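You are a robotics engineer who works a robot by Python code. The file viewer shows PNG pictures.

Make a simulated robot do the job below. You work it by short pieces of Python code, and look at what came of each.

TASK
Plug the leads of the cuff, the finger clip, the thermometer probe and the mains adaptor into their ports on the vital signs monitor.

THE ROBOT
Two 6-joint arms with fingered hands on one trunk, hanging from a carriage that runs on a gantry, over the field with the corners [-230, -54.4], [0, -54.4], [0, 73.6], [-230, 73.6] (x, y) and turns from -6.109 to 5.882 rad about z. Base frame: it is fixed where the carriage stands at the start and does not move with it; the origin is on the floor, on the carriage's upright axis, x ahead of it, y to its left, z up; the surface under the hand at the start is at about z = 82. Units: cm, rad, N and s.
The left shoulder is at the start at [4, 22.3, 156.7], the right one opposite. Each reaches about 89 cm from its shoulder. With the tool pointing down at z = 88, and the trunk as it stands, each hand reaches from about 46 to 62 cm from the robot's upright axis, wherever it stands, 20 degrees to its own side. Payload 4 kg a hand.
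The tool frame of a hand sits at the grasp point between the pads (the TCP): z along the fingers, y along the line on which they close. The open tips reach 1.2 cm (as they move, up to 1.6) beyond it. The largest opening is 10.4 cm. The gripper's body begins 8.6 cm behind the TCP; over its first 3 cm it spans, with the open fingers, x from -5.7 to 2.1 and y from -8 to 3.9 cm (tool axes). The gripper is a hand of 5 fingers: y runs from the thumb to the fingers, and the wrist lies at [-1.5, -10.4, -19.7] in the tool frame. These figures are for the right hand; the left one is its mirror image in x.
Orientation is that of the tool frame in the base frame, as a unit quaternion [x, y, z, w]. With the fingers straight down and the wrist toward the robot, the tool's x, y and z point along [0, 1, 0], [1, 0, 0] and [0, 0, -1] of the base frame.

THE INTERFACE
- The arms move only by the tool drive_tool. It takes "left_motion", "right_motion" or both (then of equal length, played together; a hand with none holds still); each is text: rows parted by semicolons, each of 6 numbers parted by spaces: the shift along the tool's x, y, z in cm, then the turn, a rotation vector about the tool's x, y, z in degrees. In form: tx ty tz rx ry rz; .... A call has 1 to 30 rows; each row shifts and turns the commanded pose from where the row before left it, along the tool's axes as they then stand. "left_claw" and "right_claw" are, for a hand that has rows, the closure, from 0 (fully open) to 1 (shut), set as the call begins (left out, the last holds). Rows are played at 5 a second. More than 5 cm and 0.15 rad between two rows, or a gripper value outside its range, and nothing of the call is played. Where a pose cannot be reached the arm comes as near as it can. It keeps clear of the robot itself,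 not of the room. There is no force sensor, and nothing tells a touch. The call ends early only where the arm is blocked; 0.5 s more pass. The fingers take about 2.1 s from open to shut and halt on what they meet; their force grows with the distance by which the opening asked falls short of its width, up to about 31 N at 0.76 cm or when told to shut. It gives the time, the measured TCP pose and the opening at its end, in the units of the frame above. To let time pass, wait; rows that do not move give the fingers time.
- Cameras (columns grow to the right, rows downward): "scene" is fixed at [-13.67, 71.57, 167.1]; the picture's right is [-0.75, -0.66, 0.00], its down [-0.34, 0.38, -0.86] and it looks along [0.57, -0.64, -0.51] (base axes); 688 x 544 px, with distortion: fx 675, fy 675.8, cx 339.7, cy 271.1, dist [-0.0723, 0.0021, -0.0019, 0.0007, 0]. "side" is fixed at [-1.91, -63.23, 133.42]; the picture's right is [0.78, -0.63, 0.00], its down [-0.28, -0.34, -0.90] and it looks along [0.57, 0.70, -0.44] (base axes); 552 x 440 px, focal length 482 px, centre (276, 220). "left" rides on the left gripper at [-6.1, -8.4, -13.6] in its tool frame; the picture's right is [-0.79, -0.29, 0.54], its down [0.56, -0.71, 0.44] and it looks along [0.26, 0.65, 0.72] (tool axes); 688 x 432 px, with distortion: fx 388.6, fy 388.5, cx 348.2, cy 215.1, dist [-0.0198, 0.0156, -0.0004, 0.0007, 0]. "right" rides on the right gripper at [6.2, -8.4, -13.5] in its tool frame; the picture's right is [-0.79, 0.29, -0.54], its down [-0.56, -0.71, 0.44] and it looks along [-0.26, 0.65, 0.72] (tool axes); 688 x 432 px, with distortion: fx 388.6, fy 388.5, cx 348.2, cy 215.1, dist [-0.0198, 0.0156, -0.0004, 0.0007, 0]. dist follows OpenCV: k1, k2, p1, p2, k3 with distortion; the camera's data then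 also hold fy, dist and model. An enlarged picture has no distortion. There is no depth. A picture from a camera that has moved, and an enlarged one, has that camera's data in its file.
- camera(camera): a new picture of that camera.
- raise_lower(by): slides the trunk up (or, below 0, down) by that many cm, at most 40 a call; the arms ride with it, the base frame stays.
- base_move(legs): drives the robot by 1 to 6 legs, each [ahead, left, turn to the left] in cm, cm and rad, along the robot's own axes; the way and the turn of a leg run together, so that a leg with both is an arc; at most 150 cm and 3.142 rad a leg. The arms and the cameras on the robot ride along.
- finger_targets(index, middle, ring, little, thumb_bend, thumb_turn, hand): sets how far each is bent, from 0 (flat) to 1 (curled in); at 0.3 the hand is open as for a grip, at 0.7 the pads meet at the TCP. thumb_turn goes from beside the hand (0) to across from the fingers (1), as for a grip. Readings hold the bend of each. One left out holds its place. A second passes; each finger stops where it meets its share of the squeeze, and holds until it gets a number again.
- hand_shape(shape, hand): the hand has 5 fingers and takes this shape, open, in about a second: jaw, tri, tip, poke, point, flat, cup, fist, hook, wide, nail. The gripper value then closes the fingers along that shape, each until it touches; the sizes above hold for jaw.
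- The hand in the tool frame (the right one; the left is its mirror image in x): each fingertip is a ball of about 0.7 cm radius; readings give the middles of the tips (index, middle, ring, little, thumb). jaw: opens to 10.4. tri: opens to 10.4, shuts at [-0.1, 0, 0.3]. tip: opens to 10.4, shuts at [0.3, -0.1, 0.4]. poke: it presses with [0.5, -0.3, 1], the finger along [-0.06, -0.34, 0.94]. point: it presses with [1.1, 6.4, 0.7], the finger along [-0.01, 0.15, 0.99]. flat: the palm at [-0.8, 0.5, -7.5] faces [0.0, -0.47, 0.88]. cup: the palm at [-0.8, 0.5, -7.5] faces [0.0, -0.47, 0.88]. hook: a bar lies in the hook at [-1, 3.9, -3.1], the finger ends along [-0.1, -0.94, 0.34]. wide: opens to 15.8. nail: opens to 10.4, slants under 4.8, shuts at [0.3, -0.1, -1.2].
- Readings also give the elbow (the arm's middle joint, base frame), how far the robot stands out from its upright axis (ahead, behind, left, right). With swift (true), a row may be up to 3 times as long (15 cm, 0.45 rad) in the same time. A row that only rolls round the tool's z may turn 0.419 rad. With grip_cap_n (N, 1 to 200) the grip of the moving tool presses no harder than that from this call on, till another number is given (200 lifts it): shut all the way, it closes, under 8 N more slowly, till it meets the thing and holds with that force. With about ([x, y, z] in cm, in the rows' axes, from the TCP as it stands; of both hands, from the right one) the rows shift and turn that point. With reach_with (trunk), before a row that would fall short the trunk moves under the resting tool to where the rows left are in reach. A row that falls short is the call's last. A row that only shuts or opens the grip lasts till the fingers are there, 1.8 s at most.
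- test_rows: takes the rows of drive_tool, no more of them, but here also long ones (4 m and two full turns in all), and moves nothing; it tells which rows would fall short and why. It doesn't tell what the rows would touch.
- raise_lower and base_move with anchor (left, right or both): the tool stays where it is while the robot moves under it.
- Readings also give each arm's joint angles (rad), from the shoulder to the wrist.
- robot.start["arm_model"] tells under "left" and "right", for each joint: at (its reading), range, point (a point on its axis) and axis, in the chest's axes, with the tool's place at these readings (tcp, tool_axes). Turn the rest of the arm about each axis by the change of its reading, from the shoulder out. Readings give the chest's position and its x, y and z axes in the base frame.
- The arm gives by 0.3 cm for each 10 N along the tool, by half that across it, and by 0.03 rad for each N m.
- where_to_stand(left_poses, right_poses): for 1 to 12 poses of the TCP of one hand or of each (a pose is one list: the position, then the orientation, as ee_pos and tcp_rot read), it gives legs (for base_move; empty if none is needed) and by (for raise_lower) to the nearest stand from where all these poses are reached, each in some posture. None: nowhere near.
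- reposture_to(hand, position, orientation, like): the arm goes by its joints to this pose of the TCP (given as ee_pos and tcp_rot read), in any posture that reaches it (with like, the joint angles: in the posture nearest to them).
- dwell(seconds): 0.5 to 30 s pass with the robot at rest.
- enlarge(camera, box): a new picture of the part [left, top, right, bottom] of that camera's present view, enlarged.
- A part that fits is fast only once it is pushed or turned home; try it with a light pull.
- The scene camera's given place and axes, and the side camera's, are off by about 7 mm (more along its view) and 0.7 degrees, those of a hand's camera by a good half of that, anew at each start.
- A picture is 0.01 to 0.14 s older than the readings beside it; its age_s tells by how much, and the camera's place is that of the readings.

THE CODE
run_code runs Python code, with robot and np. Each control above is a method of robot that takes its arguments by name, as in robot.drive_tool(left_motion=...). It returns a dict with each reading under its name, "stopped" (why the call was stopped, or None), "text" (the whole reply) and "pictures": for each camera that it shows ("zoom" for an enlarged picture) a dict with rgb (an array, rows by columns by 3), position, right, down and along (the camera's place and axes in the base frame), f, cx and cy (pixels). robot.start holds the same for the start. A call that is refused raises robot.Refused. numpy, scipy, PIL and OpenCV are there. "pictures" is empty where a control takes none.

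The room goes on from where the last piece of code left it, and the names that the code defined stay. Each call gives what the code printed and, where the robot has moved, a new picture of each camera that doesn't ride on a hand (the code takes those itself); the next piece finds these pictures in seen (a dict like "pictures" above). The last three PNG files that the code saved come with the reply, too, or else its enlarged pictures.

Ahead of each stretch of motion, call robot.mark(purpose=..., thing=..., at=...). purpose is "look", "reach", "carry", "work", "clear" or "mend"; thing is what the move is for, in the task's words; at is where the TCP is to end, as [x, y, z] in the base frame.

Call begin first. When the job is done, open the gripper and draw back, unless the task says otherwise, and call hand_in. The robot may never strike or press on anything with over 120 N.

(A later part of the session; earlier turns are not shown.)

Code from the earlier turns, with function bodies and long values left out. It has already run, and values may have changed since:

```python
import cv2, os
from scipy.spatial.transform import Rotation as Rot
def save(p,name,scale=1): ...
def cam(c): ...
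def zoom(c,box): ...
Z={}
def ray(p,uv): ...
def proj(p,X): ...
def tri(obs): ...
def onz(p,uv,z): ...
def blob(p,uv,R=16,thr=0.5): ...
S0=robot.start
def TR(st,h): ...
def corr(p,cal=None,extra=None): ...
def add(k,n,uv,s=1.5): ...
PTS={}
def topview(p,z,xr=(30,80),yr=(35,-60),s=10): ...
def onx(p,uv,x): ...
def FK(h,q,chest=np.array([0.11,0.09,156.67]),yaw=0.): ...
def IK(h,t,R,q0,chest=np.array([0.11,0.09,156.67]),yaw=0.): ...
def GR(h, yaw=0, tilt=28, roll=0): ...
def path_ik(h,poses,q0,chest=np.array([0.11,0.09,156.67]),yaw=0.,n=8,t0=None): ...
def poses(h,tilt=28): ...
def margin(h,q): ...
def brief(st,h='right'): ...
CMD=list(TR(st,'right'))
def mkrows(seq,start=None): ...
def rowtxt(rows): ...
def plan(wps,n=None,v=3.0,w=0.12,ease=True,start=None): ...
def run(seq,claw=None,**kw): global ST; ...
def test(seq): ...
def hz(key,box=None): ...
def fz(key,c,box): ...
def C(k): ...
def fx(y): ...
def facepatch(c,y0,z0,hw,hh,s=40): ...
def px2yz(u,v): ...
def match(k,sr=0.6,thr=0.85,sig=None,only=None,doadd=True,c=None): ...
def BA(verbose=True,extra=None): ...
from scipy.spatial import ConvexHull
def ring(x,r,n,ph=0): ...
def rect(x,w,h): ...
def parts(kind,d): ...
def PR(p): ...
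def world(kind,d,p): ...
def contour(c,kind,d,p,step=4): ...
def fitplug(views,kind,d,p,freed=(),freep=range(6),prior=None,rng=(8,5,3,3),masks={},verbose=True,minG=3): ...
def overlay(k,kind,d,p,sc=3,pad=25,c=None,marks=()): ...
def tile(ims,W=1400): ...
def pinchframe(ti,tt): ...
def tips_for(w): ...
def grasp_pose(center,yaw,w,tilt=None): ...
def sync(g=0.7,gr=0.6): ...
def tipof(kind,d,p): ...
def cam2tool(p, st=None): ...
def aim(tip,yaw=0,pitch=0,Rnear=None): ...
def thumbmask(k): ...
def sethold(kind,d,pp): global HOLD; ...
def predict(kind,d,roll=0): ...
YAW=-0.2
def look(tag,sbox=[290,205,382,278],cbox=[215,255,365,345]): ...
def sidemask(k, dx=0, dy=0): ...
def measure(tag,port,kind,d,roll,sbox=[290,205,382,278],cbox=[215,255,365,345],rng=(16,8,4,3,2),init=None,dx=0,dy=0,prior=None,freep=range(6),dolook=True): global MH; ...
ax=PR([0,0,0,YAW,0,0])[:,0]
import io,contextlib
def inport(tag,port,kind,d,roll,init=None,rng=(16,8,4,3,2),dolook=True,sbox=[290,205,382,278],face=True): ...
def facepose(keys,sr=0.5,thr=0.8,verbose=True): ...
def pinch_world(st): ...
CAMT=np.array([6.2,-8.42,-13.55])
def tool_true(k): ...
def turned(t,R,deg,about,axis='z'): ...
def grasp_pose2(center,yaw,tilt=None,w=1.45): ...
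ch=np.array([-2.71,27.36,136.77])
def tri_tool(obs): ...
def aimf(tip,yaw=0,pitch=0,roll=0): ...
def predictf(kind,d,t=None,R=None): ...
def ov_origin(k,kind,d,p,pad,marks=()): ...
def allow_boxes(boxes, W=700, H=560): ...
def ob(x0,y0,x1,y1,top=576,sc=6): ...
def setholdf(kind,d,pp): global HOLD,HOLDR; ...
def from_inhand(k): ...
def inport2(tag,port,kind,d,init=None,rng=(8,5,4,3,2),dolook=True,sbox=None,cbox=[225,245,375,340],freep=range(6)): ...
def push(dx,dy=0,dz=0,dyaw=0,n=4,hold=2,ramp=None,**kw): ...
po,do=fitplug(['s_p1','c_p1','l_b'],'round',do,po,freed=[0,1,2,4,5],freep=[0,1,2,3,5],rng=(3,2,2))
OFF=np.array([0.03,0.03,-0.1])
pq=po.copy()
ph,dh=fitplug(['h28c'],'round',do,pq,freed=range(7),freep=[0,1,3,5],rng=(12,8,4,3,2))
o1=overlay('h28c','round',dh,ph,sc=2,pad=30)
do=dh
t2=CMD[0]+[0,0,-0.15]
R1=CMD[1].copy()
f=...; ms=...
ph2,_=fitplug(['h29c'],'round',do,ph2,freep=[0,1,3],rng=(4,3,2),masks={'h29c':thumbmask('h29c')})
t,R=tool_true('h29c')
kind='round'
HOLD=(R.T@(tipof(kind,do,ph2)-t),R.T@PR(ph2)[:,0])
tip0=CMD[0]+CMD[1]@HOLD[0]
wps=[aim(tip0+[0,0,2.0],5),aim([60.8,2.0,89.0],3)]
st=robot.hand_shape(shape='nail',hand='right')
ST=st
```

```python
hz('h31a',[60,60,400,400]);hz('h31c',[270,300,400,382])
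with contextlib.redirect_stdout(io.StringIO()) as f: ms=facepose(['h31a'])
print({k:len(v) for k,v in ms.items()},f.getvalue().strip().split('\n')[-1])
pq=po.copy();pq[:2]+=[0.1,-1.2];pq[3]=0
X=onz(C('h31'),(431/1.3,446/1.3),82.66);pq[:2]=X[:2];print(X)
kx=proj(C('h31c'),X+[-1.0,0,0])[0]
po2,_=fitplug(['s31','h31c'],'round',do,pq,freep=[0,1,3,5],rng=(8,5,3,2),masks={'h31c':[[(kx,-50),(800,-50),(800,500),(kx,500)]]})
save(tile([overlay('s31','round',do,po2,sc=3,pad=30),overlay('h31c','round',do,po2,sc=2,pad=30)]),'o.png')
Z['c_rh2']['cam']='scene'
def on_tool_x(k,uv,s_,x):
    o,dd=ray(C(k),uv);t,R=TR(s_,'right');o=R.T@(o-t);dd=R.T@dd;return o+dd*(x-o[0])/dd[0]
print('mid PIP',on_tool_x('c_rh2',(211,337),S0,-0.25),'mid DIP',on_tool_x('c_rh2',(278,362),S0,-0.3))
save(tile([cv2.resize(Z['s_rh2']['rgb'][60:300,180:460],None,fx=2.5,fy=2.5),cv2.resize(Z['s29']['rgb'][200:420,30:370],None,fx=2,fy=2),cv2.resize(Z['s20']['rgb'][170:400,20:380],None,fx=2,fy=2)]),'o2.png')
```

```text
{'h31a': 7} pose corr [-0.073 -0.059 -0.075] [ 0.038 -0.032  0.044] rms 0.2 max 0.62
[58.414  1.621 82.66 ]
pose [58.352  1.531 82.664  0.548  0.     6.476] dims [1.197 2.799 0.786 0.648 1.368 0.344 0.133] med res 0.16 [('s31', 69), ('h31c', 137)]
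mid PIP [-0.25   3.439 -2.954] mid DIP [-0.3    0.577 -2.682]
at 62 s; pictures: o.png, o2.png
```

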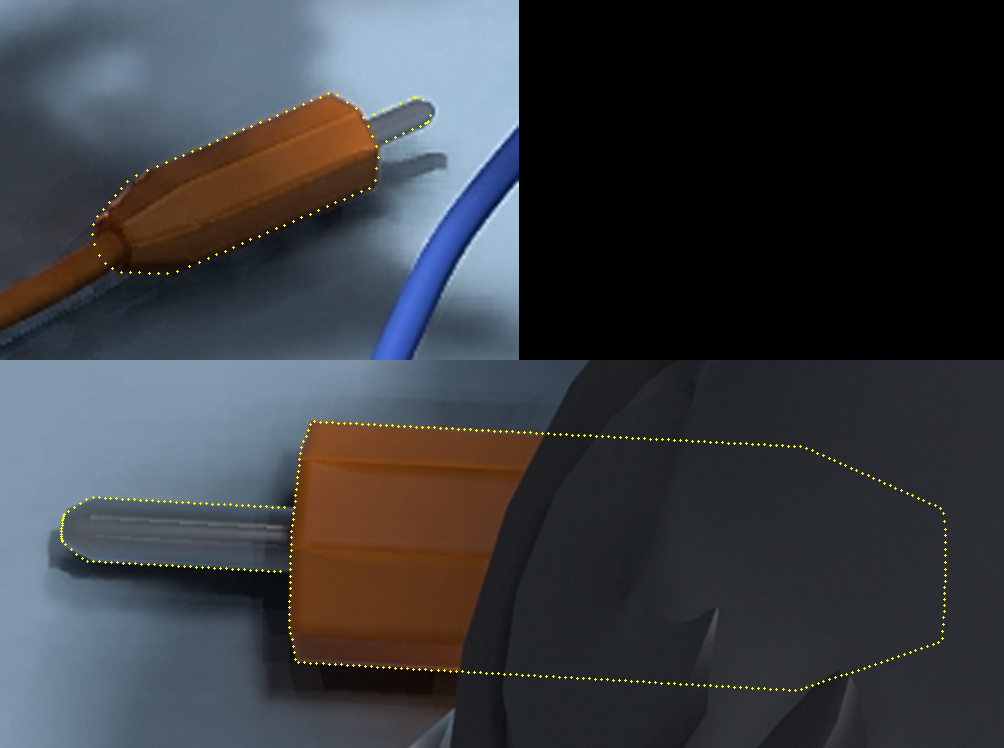

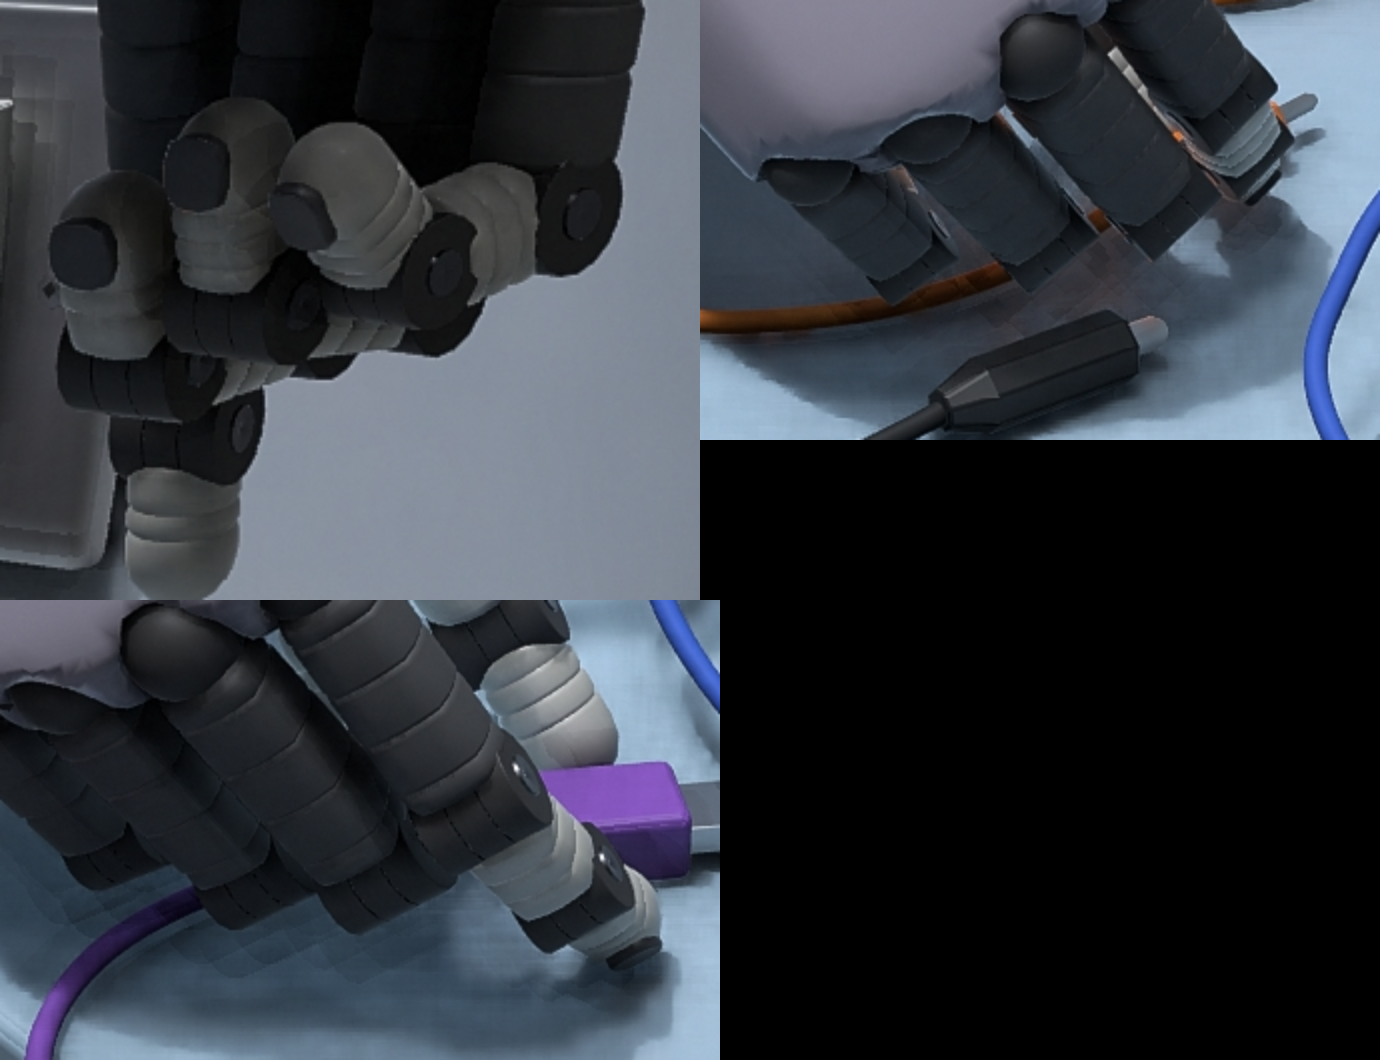

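```python
def nail_pose(center,yaw,tilt,ti=(0.62,1.55,-0.55),tt=(0,-1.85,-0.65)):
    m,Rp=pinchframe(ti,tt);R=GR('right',yaw,tilt)@Rp.T
    return np.array(center)-R@m-OFF,R
ctr=po2[:3]+PR(po2)@[-1.85,0,0];ctr[2]=83.0
tg,Rg=nail_pose(ctr,-5,25);print(ctr,tg)
seq=plan([(tg+[0,0,3.0],Rg)],n=9)
test(seq)
robot.mark(purpose='mend',thing="the thermometer probe's plug",at=tg.round(1).tolist())
st=run(seq,claw=0.79)
print(*pinch_world(st));print(st['right_fingertips'])
hz('h32');hz('h32c',[235,215,415,375]);fz('s32','side',[250,205,342,278])
save(tile([cv2.resize(Z['h32c']['rgb'],None,fx=1.1,fy=1.1),cv2.resize(Z['s32']['rgb'],None,fx=1.1,fy=1.1)]),'o.png')
```

```text
[56.502  1.513 83.   ] [56.415  1.379 82.419]
every row is in reach
right fingertips at the last pose, as now bent (base frame): [[56.1, -4.0, 85.0], [53.6, 2.2, 89.2], [52.0, 3.2, 89.2], [50.4, 3.8, 89.2], [57.9, 7.0, 85.4]]
t 63.8 stopped None pos [56.41, 1.41, 85.35] q [0.968, -0.129, 0.217, 0.002] w 2.23 tips [0.74, 1.5, -1.21] [0.13, -1.89, -1.39] bend [0.73, 0.93, 0.95, 0.96, 0.5, 1.0] j [0.316, -0.058, 0.0, 1.155, -0.773, -1.457, 2.283] chest [-2.81, 27.33, 136.72]
  read-cmd [-0.005  0.031 -0.069] [ 0.115 -0.023  0.547]
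[56.173 -0.152 86.679] [56.414  3.288 86.762]
[[0.74, 1.5, -1.21], [-0.97, -0.4, -4.8], [-2.6, -0.65, -5.59], [-4.2, -1.0, -6.18], [0.13, -1.89, -1.39]]
at 64 s; pictures: scene, side, o.png
```

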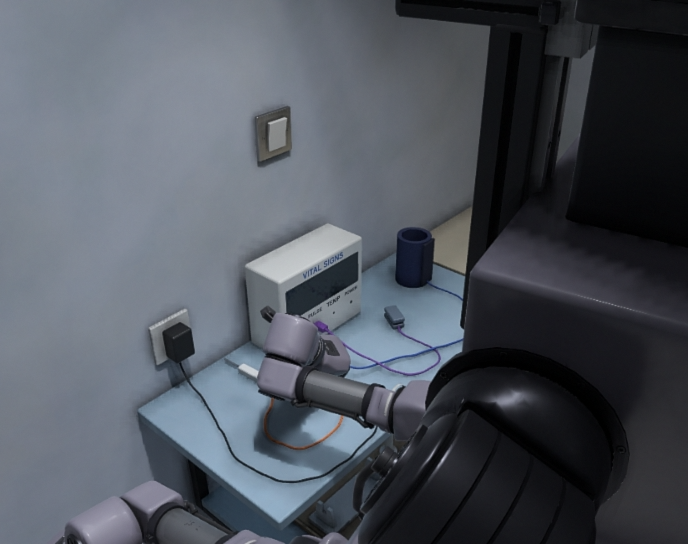

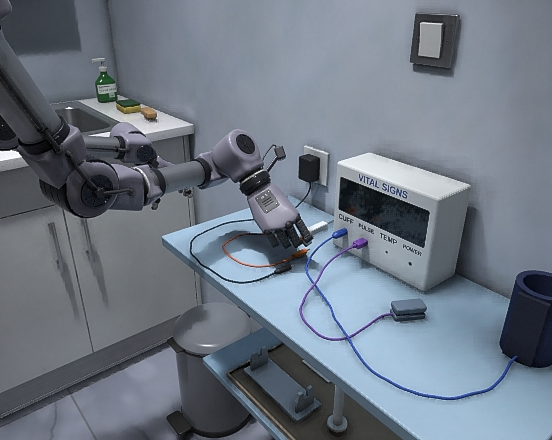

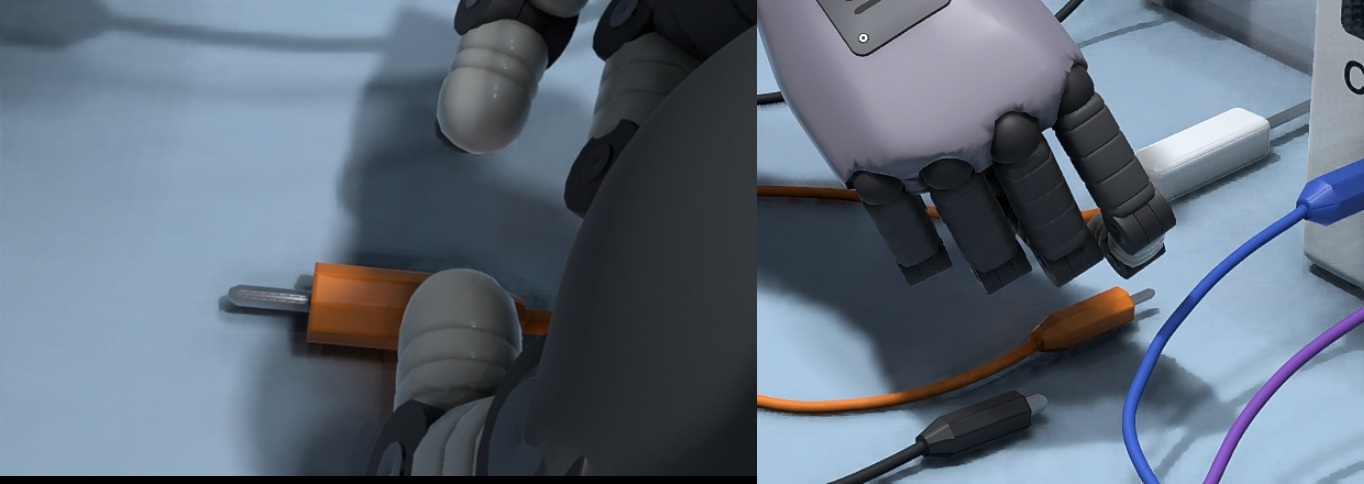

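```python
TI,TT=(0.70,1.1,-1.2),(0.1,-1.45,-1.33)
ctr=po2[:3]+PR(po2)@[-1.9,0,0];ctr[2]=82.78
tg,Rg=nail_pose(ctr,-3,20,TI,TT);print(ctr,tg)
robot.mark(purpose='mend',thing="the thermometer probe's plug",at=tg.round(1).tolist())
st=run(plan([(tg+[0,0,1.5],Rg),(tg,Rg)],n=6))
print(*pinch_world(st))
hz('h33a',[0,0,344,216]);hz('h33c',[235,215,415,355]);fz('s33','side',[250,215,342,288])
with contextlib.redirect_stdout(io.StringIO()) as f: ms=facepose(['h33a'])
print({k:len(v) for k,v in ms.items()},f.getvalue().strip().split('\n')[-1])
t,R=tool_true('h33c');print(t-CMD[0])
for i in (0,4): print('tip in plug frame',PR(np.r_[po2[:5],0]).T@(t+R@np.array(ST['right_fingertips'][i])-po2[:3]))
save(tile([overlay('h33c','round',do,po2,sc=1.5,pad=150),cv2.resize(Z['s33']['rgb'],None,fx=1.6,fy=1.6)]),'o.png')
```

```text
[56.452  1.513 82.78 ] [56.442  1.34  81.55 ]
t 65.4 stopped None pos [56.42, 1.27, 81.48] q [0.974, -0.143, 0.174, 0.007] w 2.23 tips [0.7, 1.67, -1.28] [0.02, -1.94, -1.31] bend [0.72, 0.93, 0.95, 0.96, 0.5, 1.0] j [0.387, -0.044, 0.0, 0.948, -0.738, -1.429, 2.337] chest [-2.79, 27.34, 136.73]
  read-cmd [-0.022 -0.07  -0.07 ] [0.215 0.091 0.071]
[56.148 -0.444 82.861] [56.542  3.208 82.787]
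{'h33a': 1} pose corr [-0.025 -0.108 -0.06 ] [ 0.049 -0.024  0.017] rms 0.03 max 0.04
[ 0.021 -0.111 -0.001]
tip in plug frame [-2.176 -1.991  0.27 ]
tip in plug frame [-1.754  1.657  0.186]
at 65 s; pictures: scene, side, o.png
```

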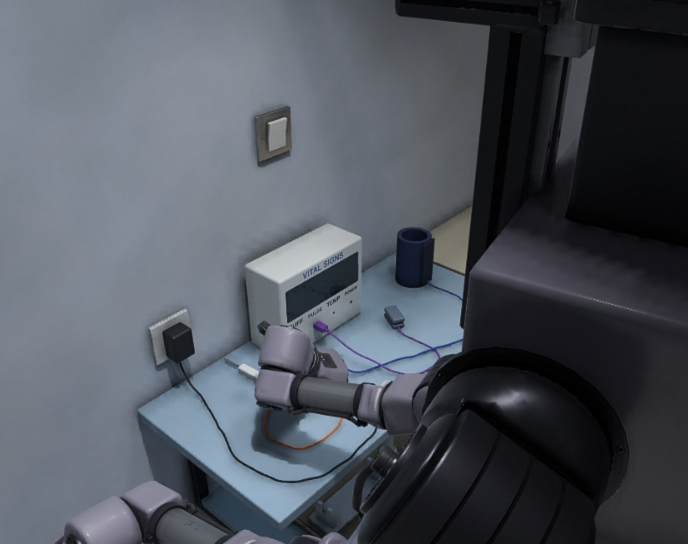

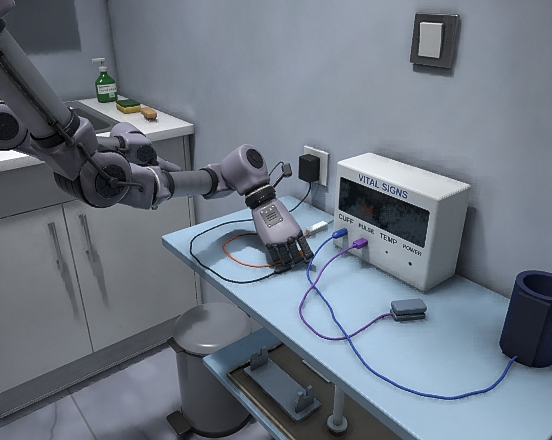

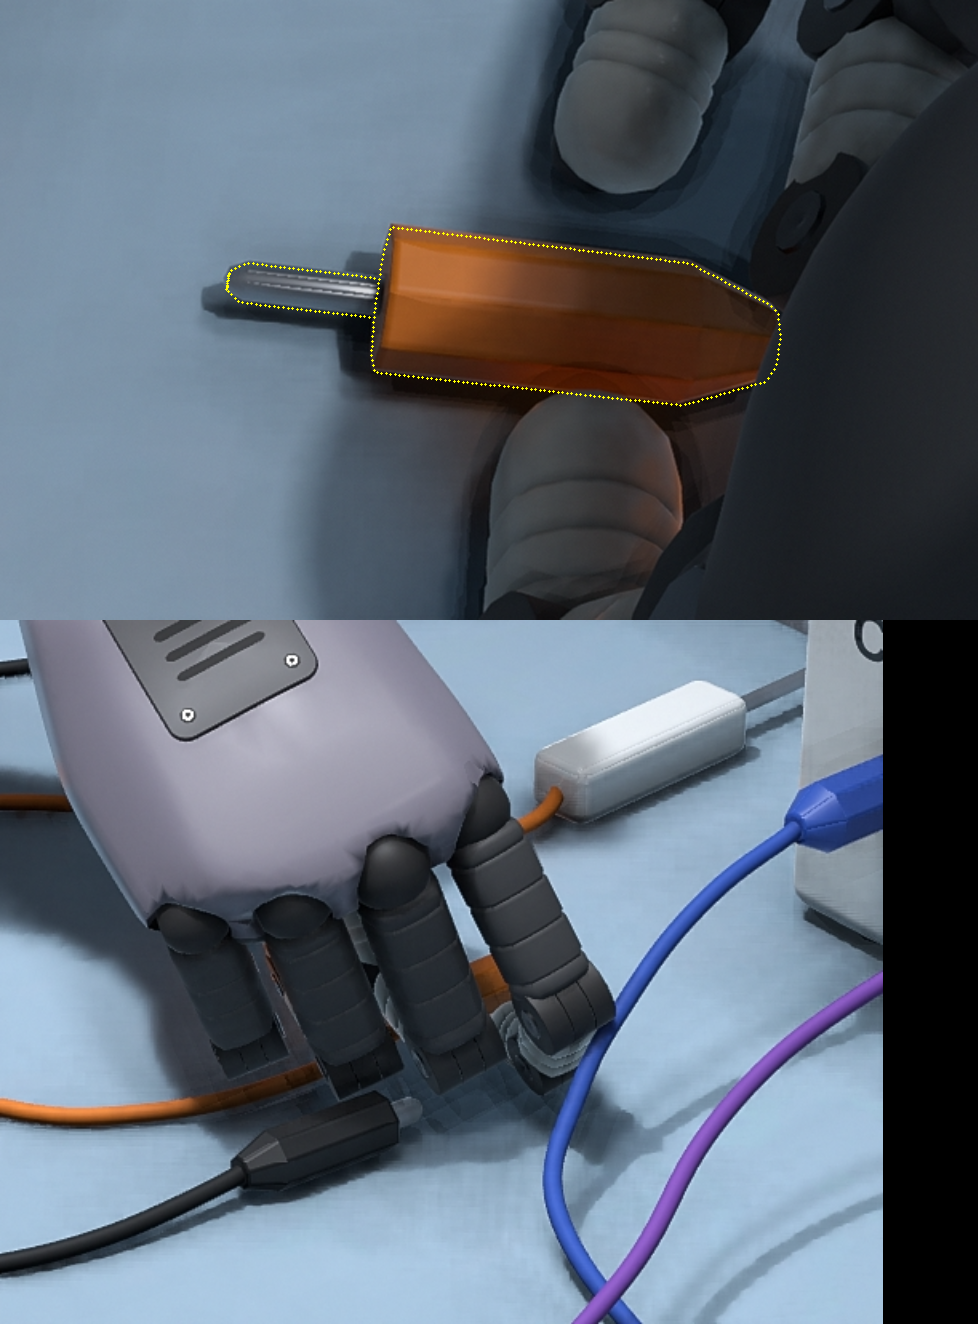

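```python
t2=CMD[0]+[0,0.05,-0.15];R1=CMD[1].copy()
st=run([(t2,R1)]*6,claw=1.0,grip_cap_n=6)
print(*pinch_world(st))
hz('h34a',[0,0,344,216]);hz('h34c',[250,235,400,330]);fz('s34','side',[250,215,342,288])
with contextlib.redirect_stdout(io.StringIO()) as f: ms=facepose(['h34a'])
t,R=tool_true('h34c');print(t-CMD[0])
for i in (0,4): print('tip in plug frame',PR(np.r_[po2[:5],0]).T@(t+R@np.array(ST['right_fingertips'][i])-po2[:3]))
save(tile([overlay('h34c','round',do,po2,sc=1.5,pad=150),cv2.resize(Z['s34']['rgb'],None,fx=1.6,fy=1.6)]),'o.png')
```

```text
t 67.1 stopped None pos [56.3, 1.42, 81.49] q [0.974, -0.143, 0.174, 0.007] w 0.84 tips [0.64, 0.78, -1.29] [0.12, -1.36, -1.39] bend [0.75, 0.98, 1.0, 1.0, 0.5, 1.0] j [0.389, -0.044, 0.0, 0.942, -0.74, -1.428, 2.34] chest [-2.78, 27.34, 136.73]
  read-cmd [-0.142  0.03   0.09 ] [0.215 0.091 0.071]
[56.221  0.577 82.892] [56.322  2.779 82.886]
[ 0.069 -0.025  0.147]
tip in plug frame [-1.93  -0.987  0.286]
tip in plug frame [-1.809  1.214  0.275]
at 67 s; pictures: scene, side, o.png
```

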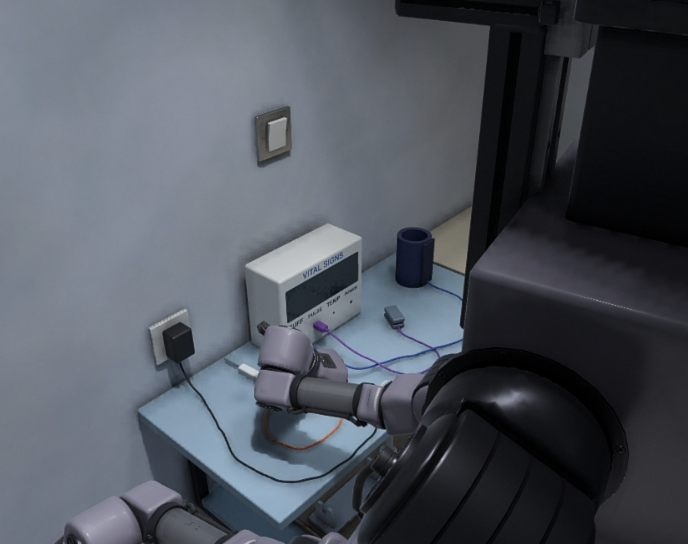

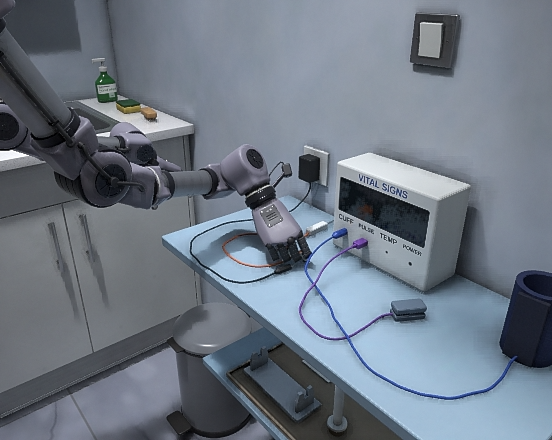

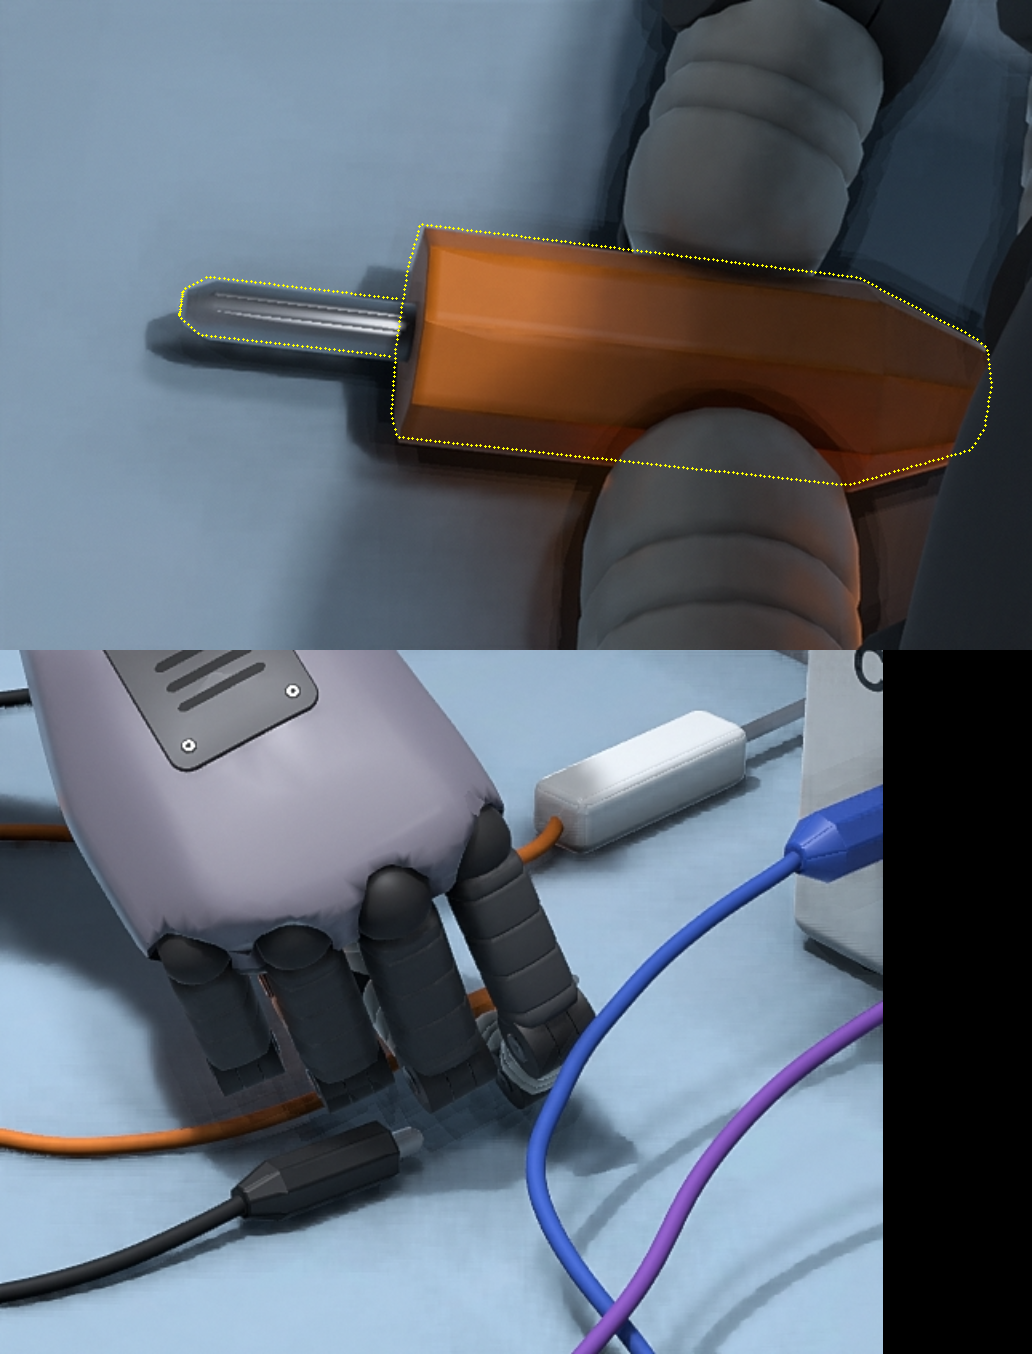

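```python
NAILMASK_FULL=None
def thumbmask_nail(k):
    p=Z[k];q=Z['h34c']
    pts=np.array([(385,330),(405,295),(440,270),(490,262),(535,275),(565,310),(585,335),(630,300),(655,225),(760,200),(760,520),(380,520)],float)+O34
    xy=(pts-[q['cx'],q['cy']])/q['f'];return [(xy*p['f']+[p['cx'],p['cy']]).tolist()]
O34=ov_origin('h34c','round',do,po2,150);print(O34)
ph3,_=fitplug(['h34c'],'round',do,po2,freep=[0,1,3],rng=(6,4,3,2),masks={'h34c':thumbmask_nail('h34c')})
t,R=tool_true('h34c')
HOLD=(R.T@(tipof(kind,do,ph3)-t),R.T@PR(ph3)[:,0]);HOLDR=R.T@PR(ph3);INH=(R.T@(ph3[:3]-t),R.T@PR(ph3))
t1,R1=CMD[0].copy(),CMD[1].copy()
robot.mark(purpose='carry',thing="the thermometer probe's plug",at=aim(PTS['temp']+[-2,0,0],YAW)[0].round(1).tolist())
st=run([(t1+[0,y,z],R1) for y,z in((0,0.6),(0.15,1.4),(0.4,2.2),(0.6,3.0))])
hz('h35a',[0,0,344,300]);hz('h35c',[250,235,400,330]);fz('s35','side',[250,205,342,278])
with contextlib.redirect_stdout(io.StringIO()) as f: ms=facepose(['h35a'])
pq=from_inhand('h35c')
save(tile([overlay('h35c','round',do,pq,sc=1.5,pad=150),overlay('s35','round',do,pq,sc=3,pad=80)]),'o.png')
```

```text
[0 0]
pose [58.33   1.559 82.664  0.521  0.     6.476] dims [1.197 2.799 0.786 0.648 1.368 0.344 0.133] med res 0.57 [('h34c', 236)]
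t 68.4 stopped None pos [56.41, 1.93, 84.3] q [0.974, -0.142, 0.174, 0.009] w 0.79 tips [0.68, 0.93, -1.18] [0.08, -1.42, -1.27] bend [0.74, 0.98, 1.0, 1.0, 0.5, 1.0] j [0.379, -0.059, 0.0, 1.051, -0.745, -1.508, 2.278] chest [-2.82, 27.33, 136.72]
  read-cmd [-0.032 -0.06  -0.1  ] [-0.029  0.124  0.143]
at 68 s; pictures: scene, side, o.png
```

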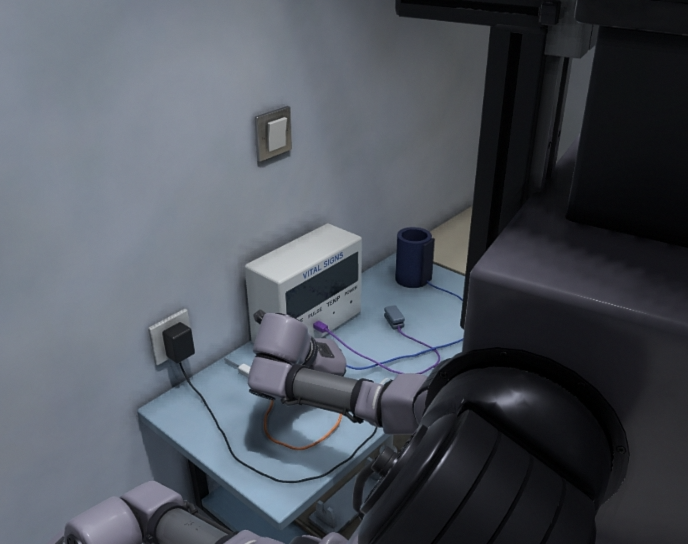

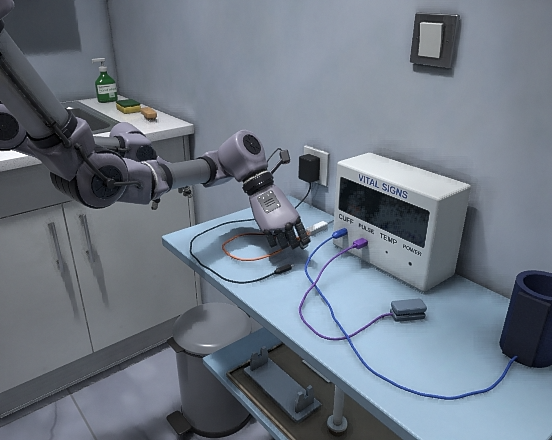

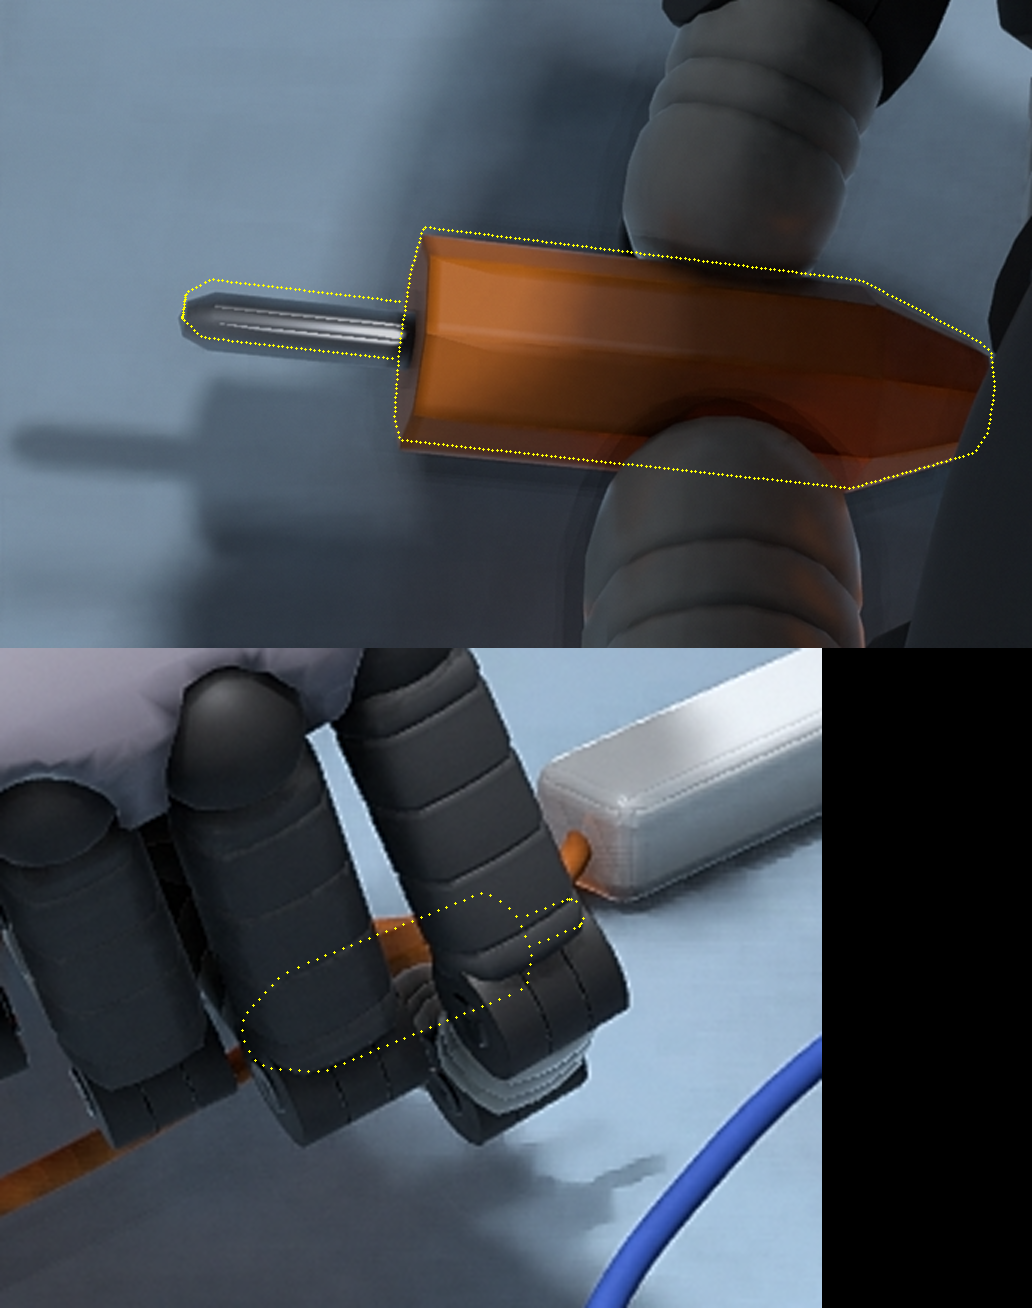

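```python
def rolled(deg,R=None): return Rot.from_euler('x',deg,degrees=True).as_matrix()@(CMD[1] if R is None else R)
tip0=CMD[0]+CMD[1]@HOLD[0];print(tip0)
wps=[aim([60.2,1.6,89.3],0,Rnear=rolled(2)),aim([61.2,-4,91.0],-2,Rnear=rolled(9)),aim([62.4,-11,90.3],-1,Rnear=rolled(17)),aim([62.9,-14.0,88.6],0,Rnear=rolled(21)),aim(PTS['temp']+[-2.0,0,0.1],YAW,Rnear=rolled(22))]
seq=plan(wps,v=2.0);print(len(seq));test(seq)
q=np.array(ST['right_joint angles'])
for t,R in seq[::3]+seq[-1:]:
    q,e=IK('right',t,R,q,ch,0.197);print(t,q,round(e,2),'lens',t+R@CAMT)
t,R=aim(PTS['temp']+ax*2.0,YAW,Rnear=wps[-1][1]);q,e=IK('right',t,R,q,ch,0.197);print('end',t,q,round(e,2),'lens',t+R@CAMT,FK('right',q,ch,0.197)[2][5:])
```

```text
[59.628  2.193 85.522]
13
every row is in reach
right fingertips at the last pose, as now bent (base frame): [[59.9, -15.2, 86.7], [57.3, -14.7, 90.6], [55.6, -14.0, 91.1], [54.1, -13.4, 91.4], [60.0, -12.9, 87.6]]
[56.618  1.921 85.934] [ 0.38  -0.057  0.     1.109 -0.733 -1.549  2.242] 0.0 lens [ 60.      9.013 101.14 ]
[57.347  0.204 89.048] [ 0.395 -0.003  0.     1.224 -0.62  -1.636  2.166] 0.0 lens [ 60.848   6.218 104.685]
[58.413 -6.138 89.787] [ 0.4    0.179  0.     1.276 -0.329 -1.655  2.123] 0.0 lens [ 61.97   -2.178 106.053]
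[ 59.348 -11.699  88.936] [ 0.409  0.34   0.     1.222 -0.067 -1.584  2.082] 0.0 lens [ 62.814  -9.527 105.556]
[ 59.894 -13.828  85.955] [ 0.435  0.387  0.     1.078  0.043 -1.458  2.049] 0.0 lens [ 63.333 -12.784 102.689]
[ 59.894 -13.828  85.955] [ 0.435  0.387  0.     1.078  0.043 -1.458  2.049] 0.0 lens [ 63.333 -12.784 102.689]
end [ 63.894 -13.835  85.855] [ 0.628  0.354  0.     0.772 -0.018 -1.333  2.011] 0.0 lens [ 67.333 -12.791 102.589] [[ 58.953  -9.754 107.286]
 [ 59.468 -11.39  102.062]]
at 68 s; pictures: scene, side
```

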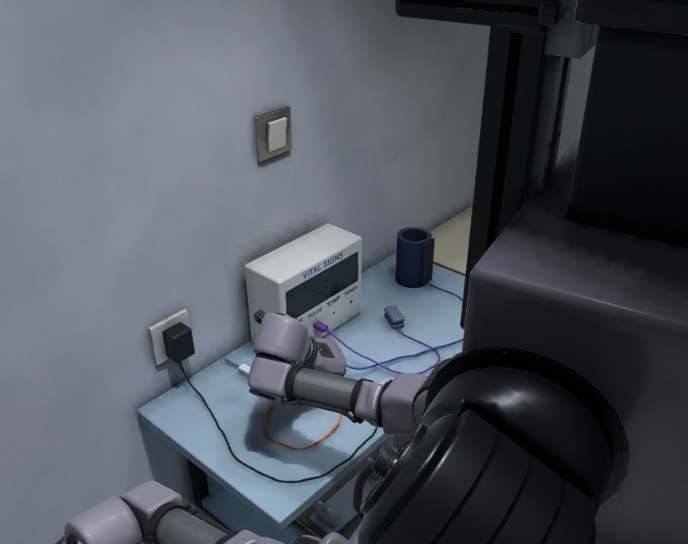

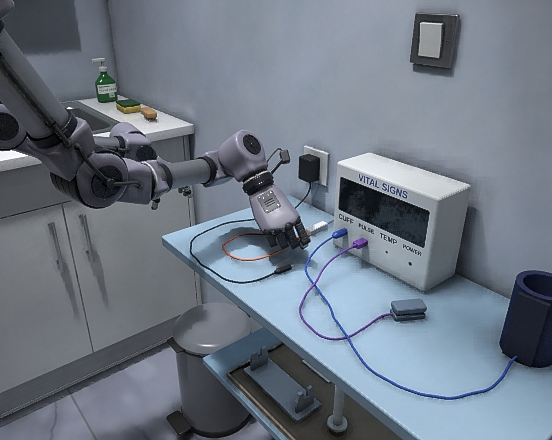

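```python
wps=[aim([60.2,1.6,89.3],0,Rnear=rolled(2)),aim([61.0,-4,91.0],-2,Rnear=rolled(9)),aim([61.8,-11,90.3],-1,Rnear=rolled(17)),aim([62.1,-14.0,88.6],0,Rnear=rolled(21)),aim(PTS['temp']+[-2.8,0,0.1],YAW,Rnear=rolled(22))]
robot.mark(purpose='carry',thing="the thermometer probe's plug",at=wps[-1][0].round(1).tolist())
st=run(plan(wps,v=2.0))
def look2(tag,sbox,cbox):
    hz('h'+tag+'a',[60,60,400,400]);hz('h'+tag+'b',[130,200,400,370]);hz('h'+tag+'c',[250,235,400,330]);fz('s'+tag,'side',sbox);fz('c'+tag,'scene',cbox)
SB2=[320,205,412,278];CB2=[280,270,395,361]
look2('36',SB2,CB2)
save(tile([Z['h36a']['rgb'],Z['h36c']['rgb'],Z['s36']['rgb'],Z['c36']['rgb']]),'o.png')
```

```text
t 71.4 stopped None pos [59.18, -13.82, 85.72] q [0.959, -0.176, 0.141, -0.175] w 0.79 tips [0.68, 0.93, -1.18] [0.08, -1.42, -1.27] bend [0.74, 0.98, 1.0, 1.0, 0.5, 1.0] j [0.407, 0.389, 0.0, 1.114, 0.045, -1.47, 2.053] chest [-2.81, 27.34, 136.73]
  read-cmd [ 0.086  0.008 -0.235] [-0.162  0.236  0.409]
at 71 s; pictures: scene, side, o.png
```

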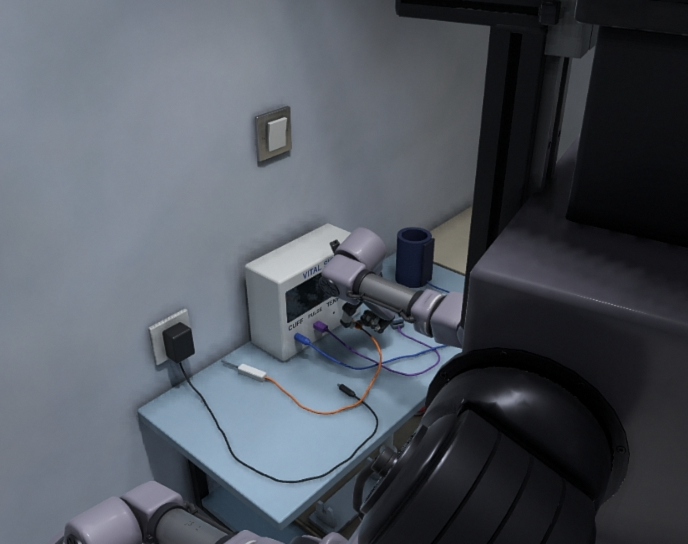

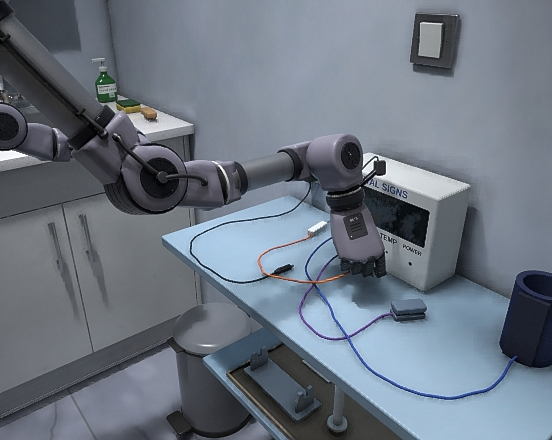

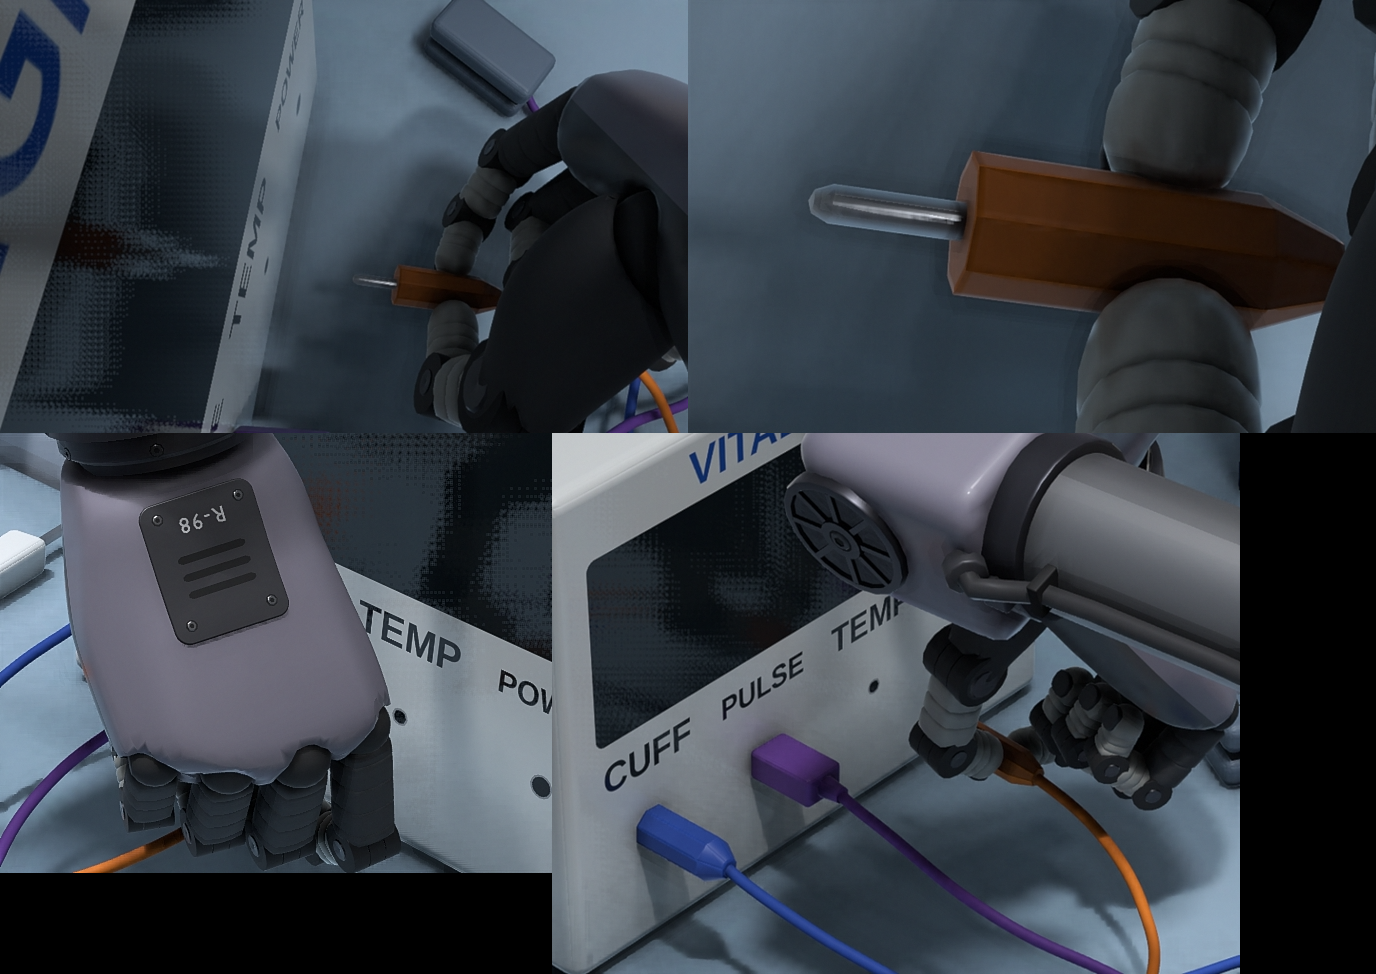

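```python
_contour=contour
def contour(c,kind,d,p,step=4):
    S=_contour(c,kind,d,p,step)
    if kind=='round':
        V=world(kind,d,p);Rp=PR(p);o=c['position']
        if (o-p[:3])@Rp[:,0]>0.5:
            U=proj(c,V[1]);up=proj(c,V[0]);pin=up[ConvexHull(up).vertices].astype(np.float32)
            for i in range(8):
                j=(i+1)%8;mid=(V[1][i]+V[1][j])/2
                if (o-mid)@(mid-p[:3])<=0: continue
                e=U[j]-U[i];L=np.linalg.norm(e);m=max(1,int(L/step*1.5));nrm=np.array([e[1],-e[0]])/max(L,1e-6)
                for s in (np.arange(m)+.5)/m:
                    uv=U[i]+s*e
                    if cv2.pointPolygonTest(pin,(float(uv[0]),float(uv[1])),True)>-4: continue
                    S.append((1,i,j,s,uv,nrm,1))
            U0=proj(c,V[0]);S=[q for q in S if not(q[0]==1 and cv2.pointPolygonTest(pin,(float(q[4][0]),float(q[4][1])),True)>-3)]
    return S
with contextlib.redirect_stdout(io.StringIO()) as f: ms=facepose(['h36a','h36b'],thr=0.75)
print({k:list(v) for k,v in ms.items()},f.getvalue().strip().split('\n')[-1])
pq=from_inhand('h36c');print(pq)
save(tile([overlay('h36c',kind,do,pq,sc=2,pad=30),overlay('c36',kind,do,pq,sc=7,pad=20)]),'o.png');print(ov_origin('c36',kind,do,pq,20))
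```

```text
{'h36a': ['temp', 'power', 'tTE', 'tMP', 'tPO'], 'h36b': ['temp', 'tTE']} pose corr [-0.184 -0.084 -0.024] [0.066 0.001 0.052] rms 0.44 max 0.85
[ 61.016 -13.991  86.869   0.169   0.293  28.047]
[355 262]
at 71 s; pictures: o.png
```

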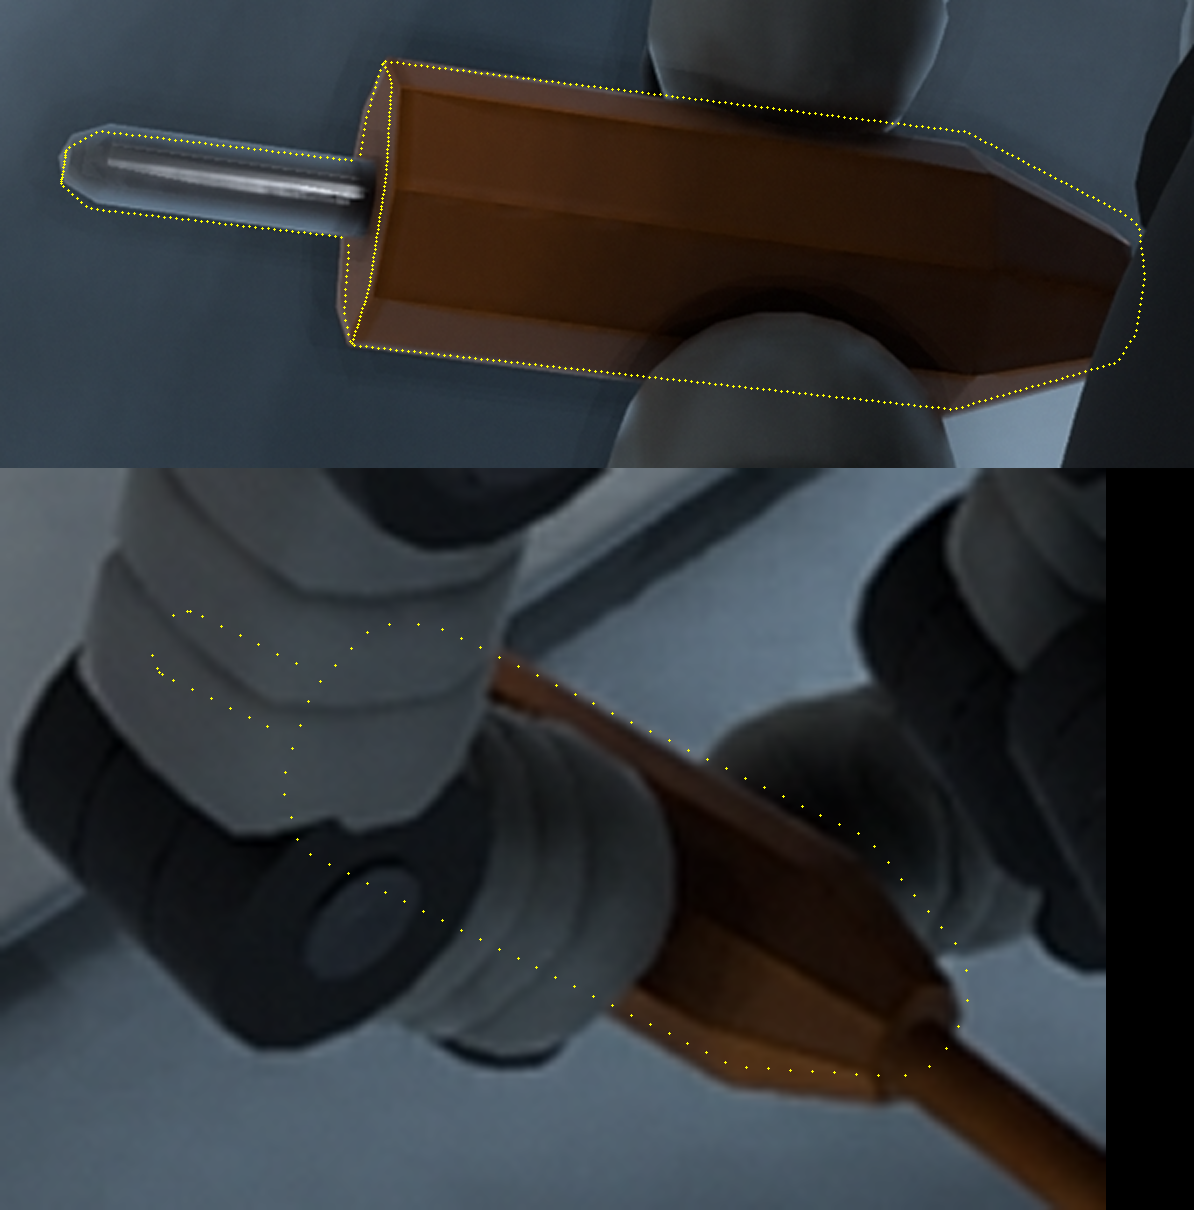

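```python
def cpoly(pts,o=(355,262),top=468,sc=7): return [(o[0]+x/sc,o[1]+(y-top)/sc) for x,y in pts]
CM36=[cpoly([(-300,400),(520,400),(510,690),(640,770),(690,880),(640,1010),(600,1100),(-300,1100)]),cpoly([(885,1110),(900,1030),(965,990),(1100,1100),(1100,1250),(900,1250)])]
MH={'h36c':thumbmask_nail('h36c'),'c36':CM36}
p1=pq.copy();p1[3]-=1.2;p1[4]=-3;p1[2]+=0.04;p1[5]=28
p36,_=fitplug(['h36c','c36'],kind,do,p1,rng=(6,4,3,2),masks=MH,minG=2)
p36m,_=fitplug(['h36c'],kind,do,p36,rng=(3,2),masks=MH,minG=2)
print('tip-port',tipof(kind,do,p36)-PTS['temp'],'mono',tipof(kind,do,p36m)-PTS['temp'])
t,R=tool_true('h36c')
for i in (0,4): print('tip in plug frame',PR(np.r_[p36[:5],22]).T@(t+R@np.array(ST['right_fingertips'][i])-p36[:3]))
save(tile([overlay('h36c',kind,do,p36,sc=2,pad=30),overlay('c36',kind,do,p36,sc=7,pad=20)]),'o.png')
```

```text
pose [ 61.032 -13.989  86.956  -1.033  -3.355  24.23 ] dims [1.197 2.799 0.786 0.648 1.368 0.344 0.133] med res 0.43 [('h36c', 271), ('c36', 29)]
pose [ 61.027 -13.993  86.911  -1.039  -3.419  21.726] dims [1.197 2.799 0.786 0.648 1.368 0.344 0.133] med res 0.49 [('h36c', 271)]
tip-port [-2.684  0.078  0.078] mono [-2.689  0.075  0.034]
tip in plug frame [-1.886 -1.202  0.246]
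tip in plug frame [-1.767  1.221  0.181]
at 71 s; pictures: o.png
```

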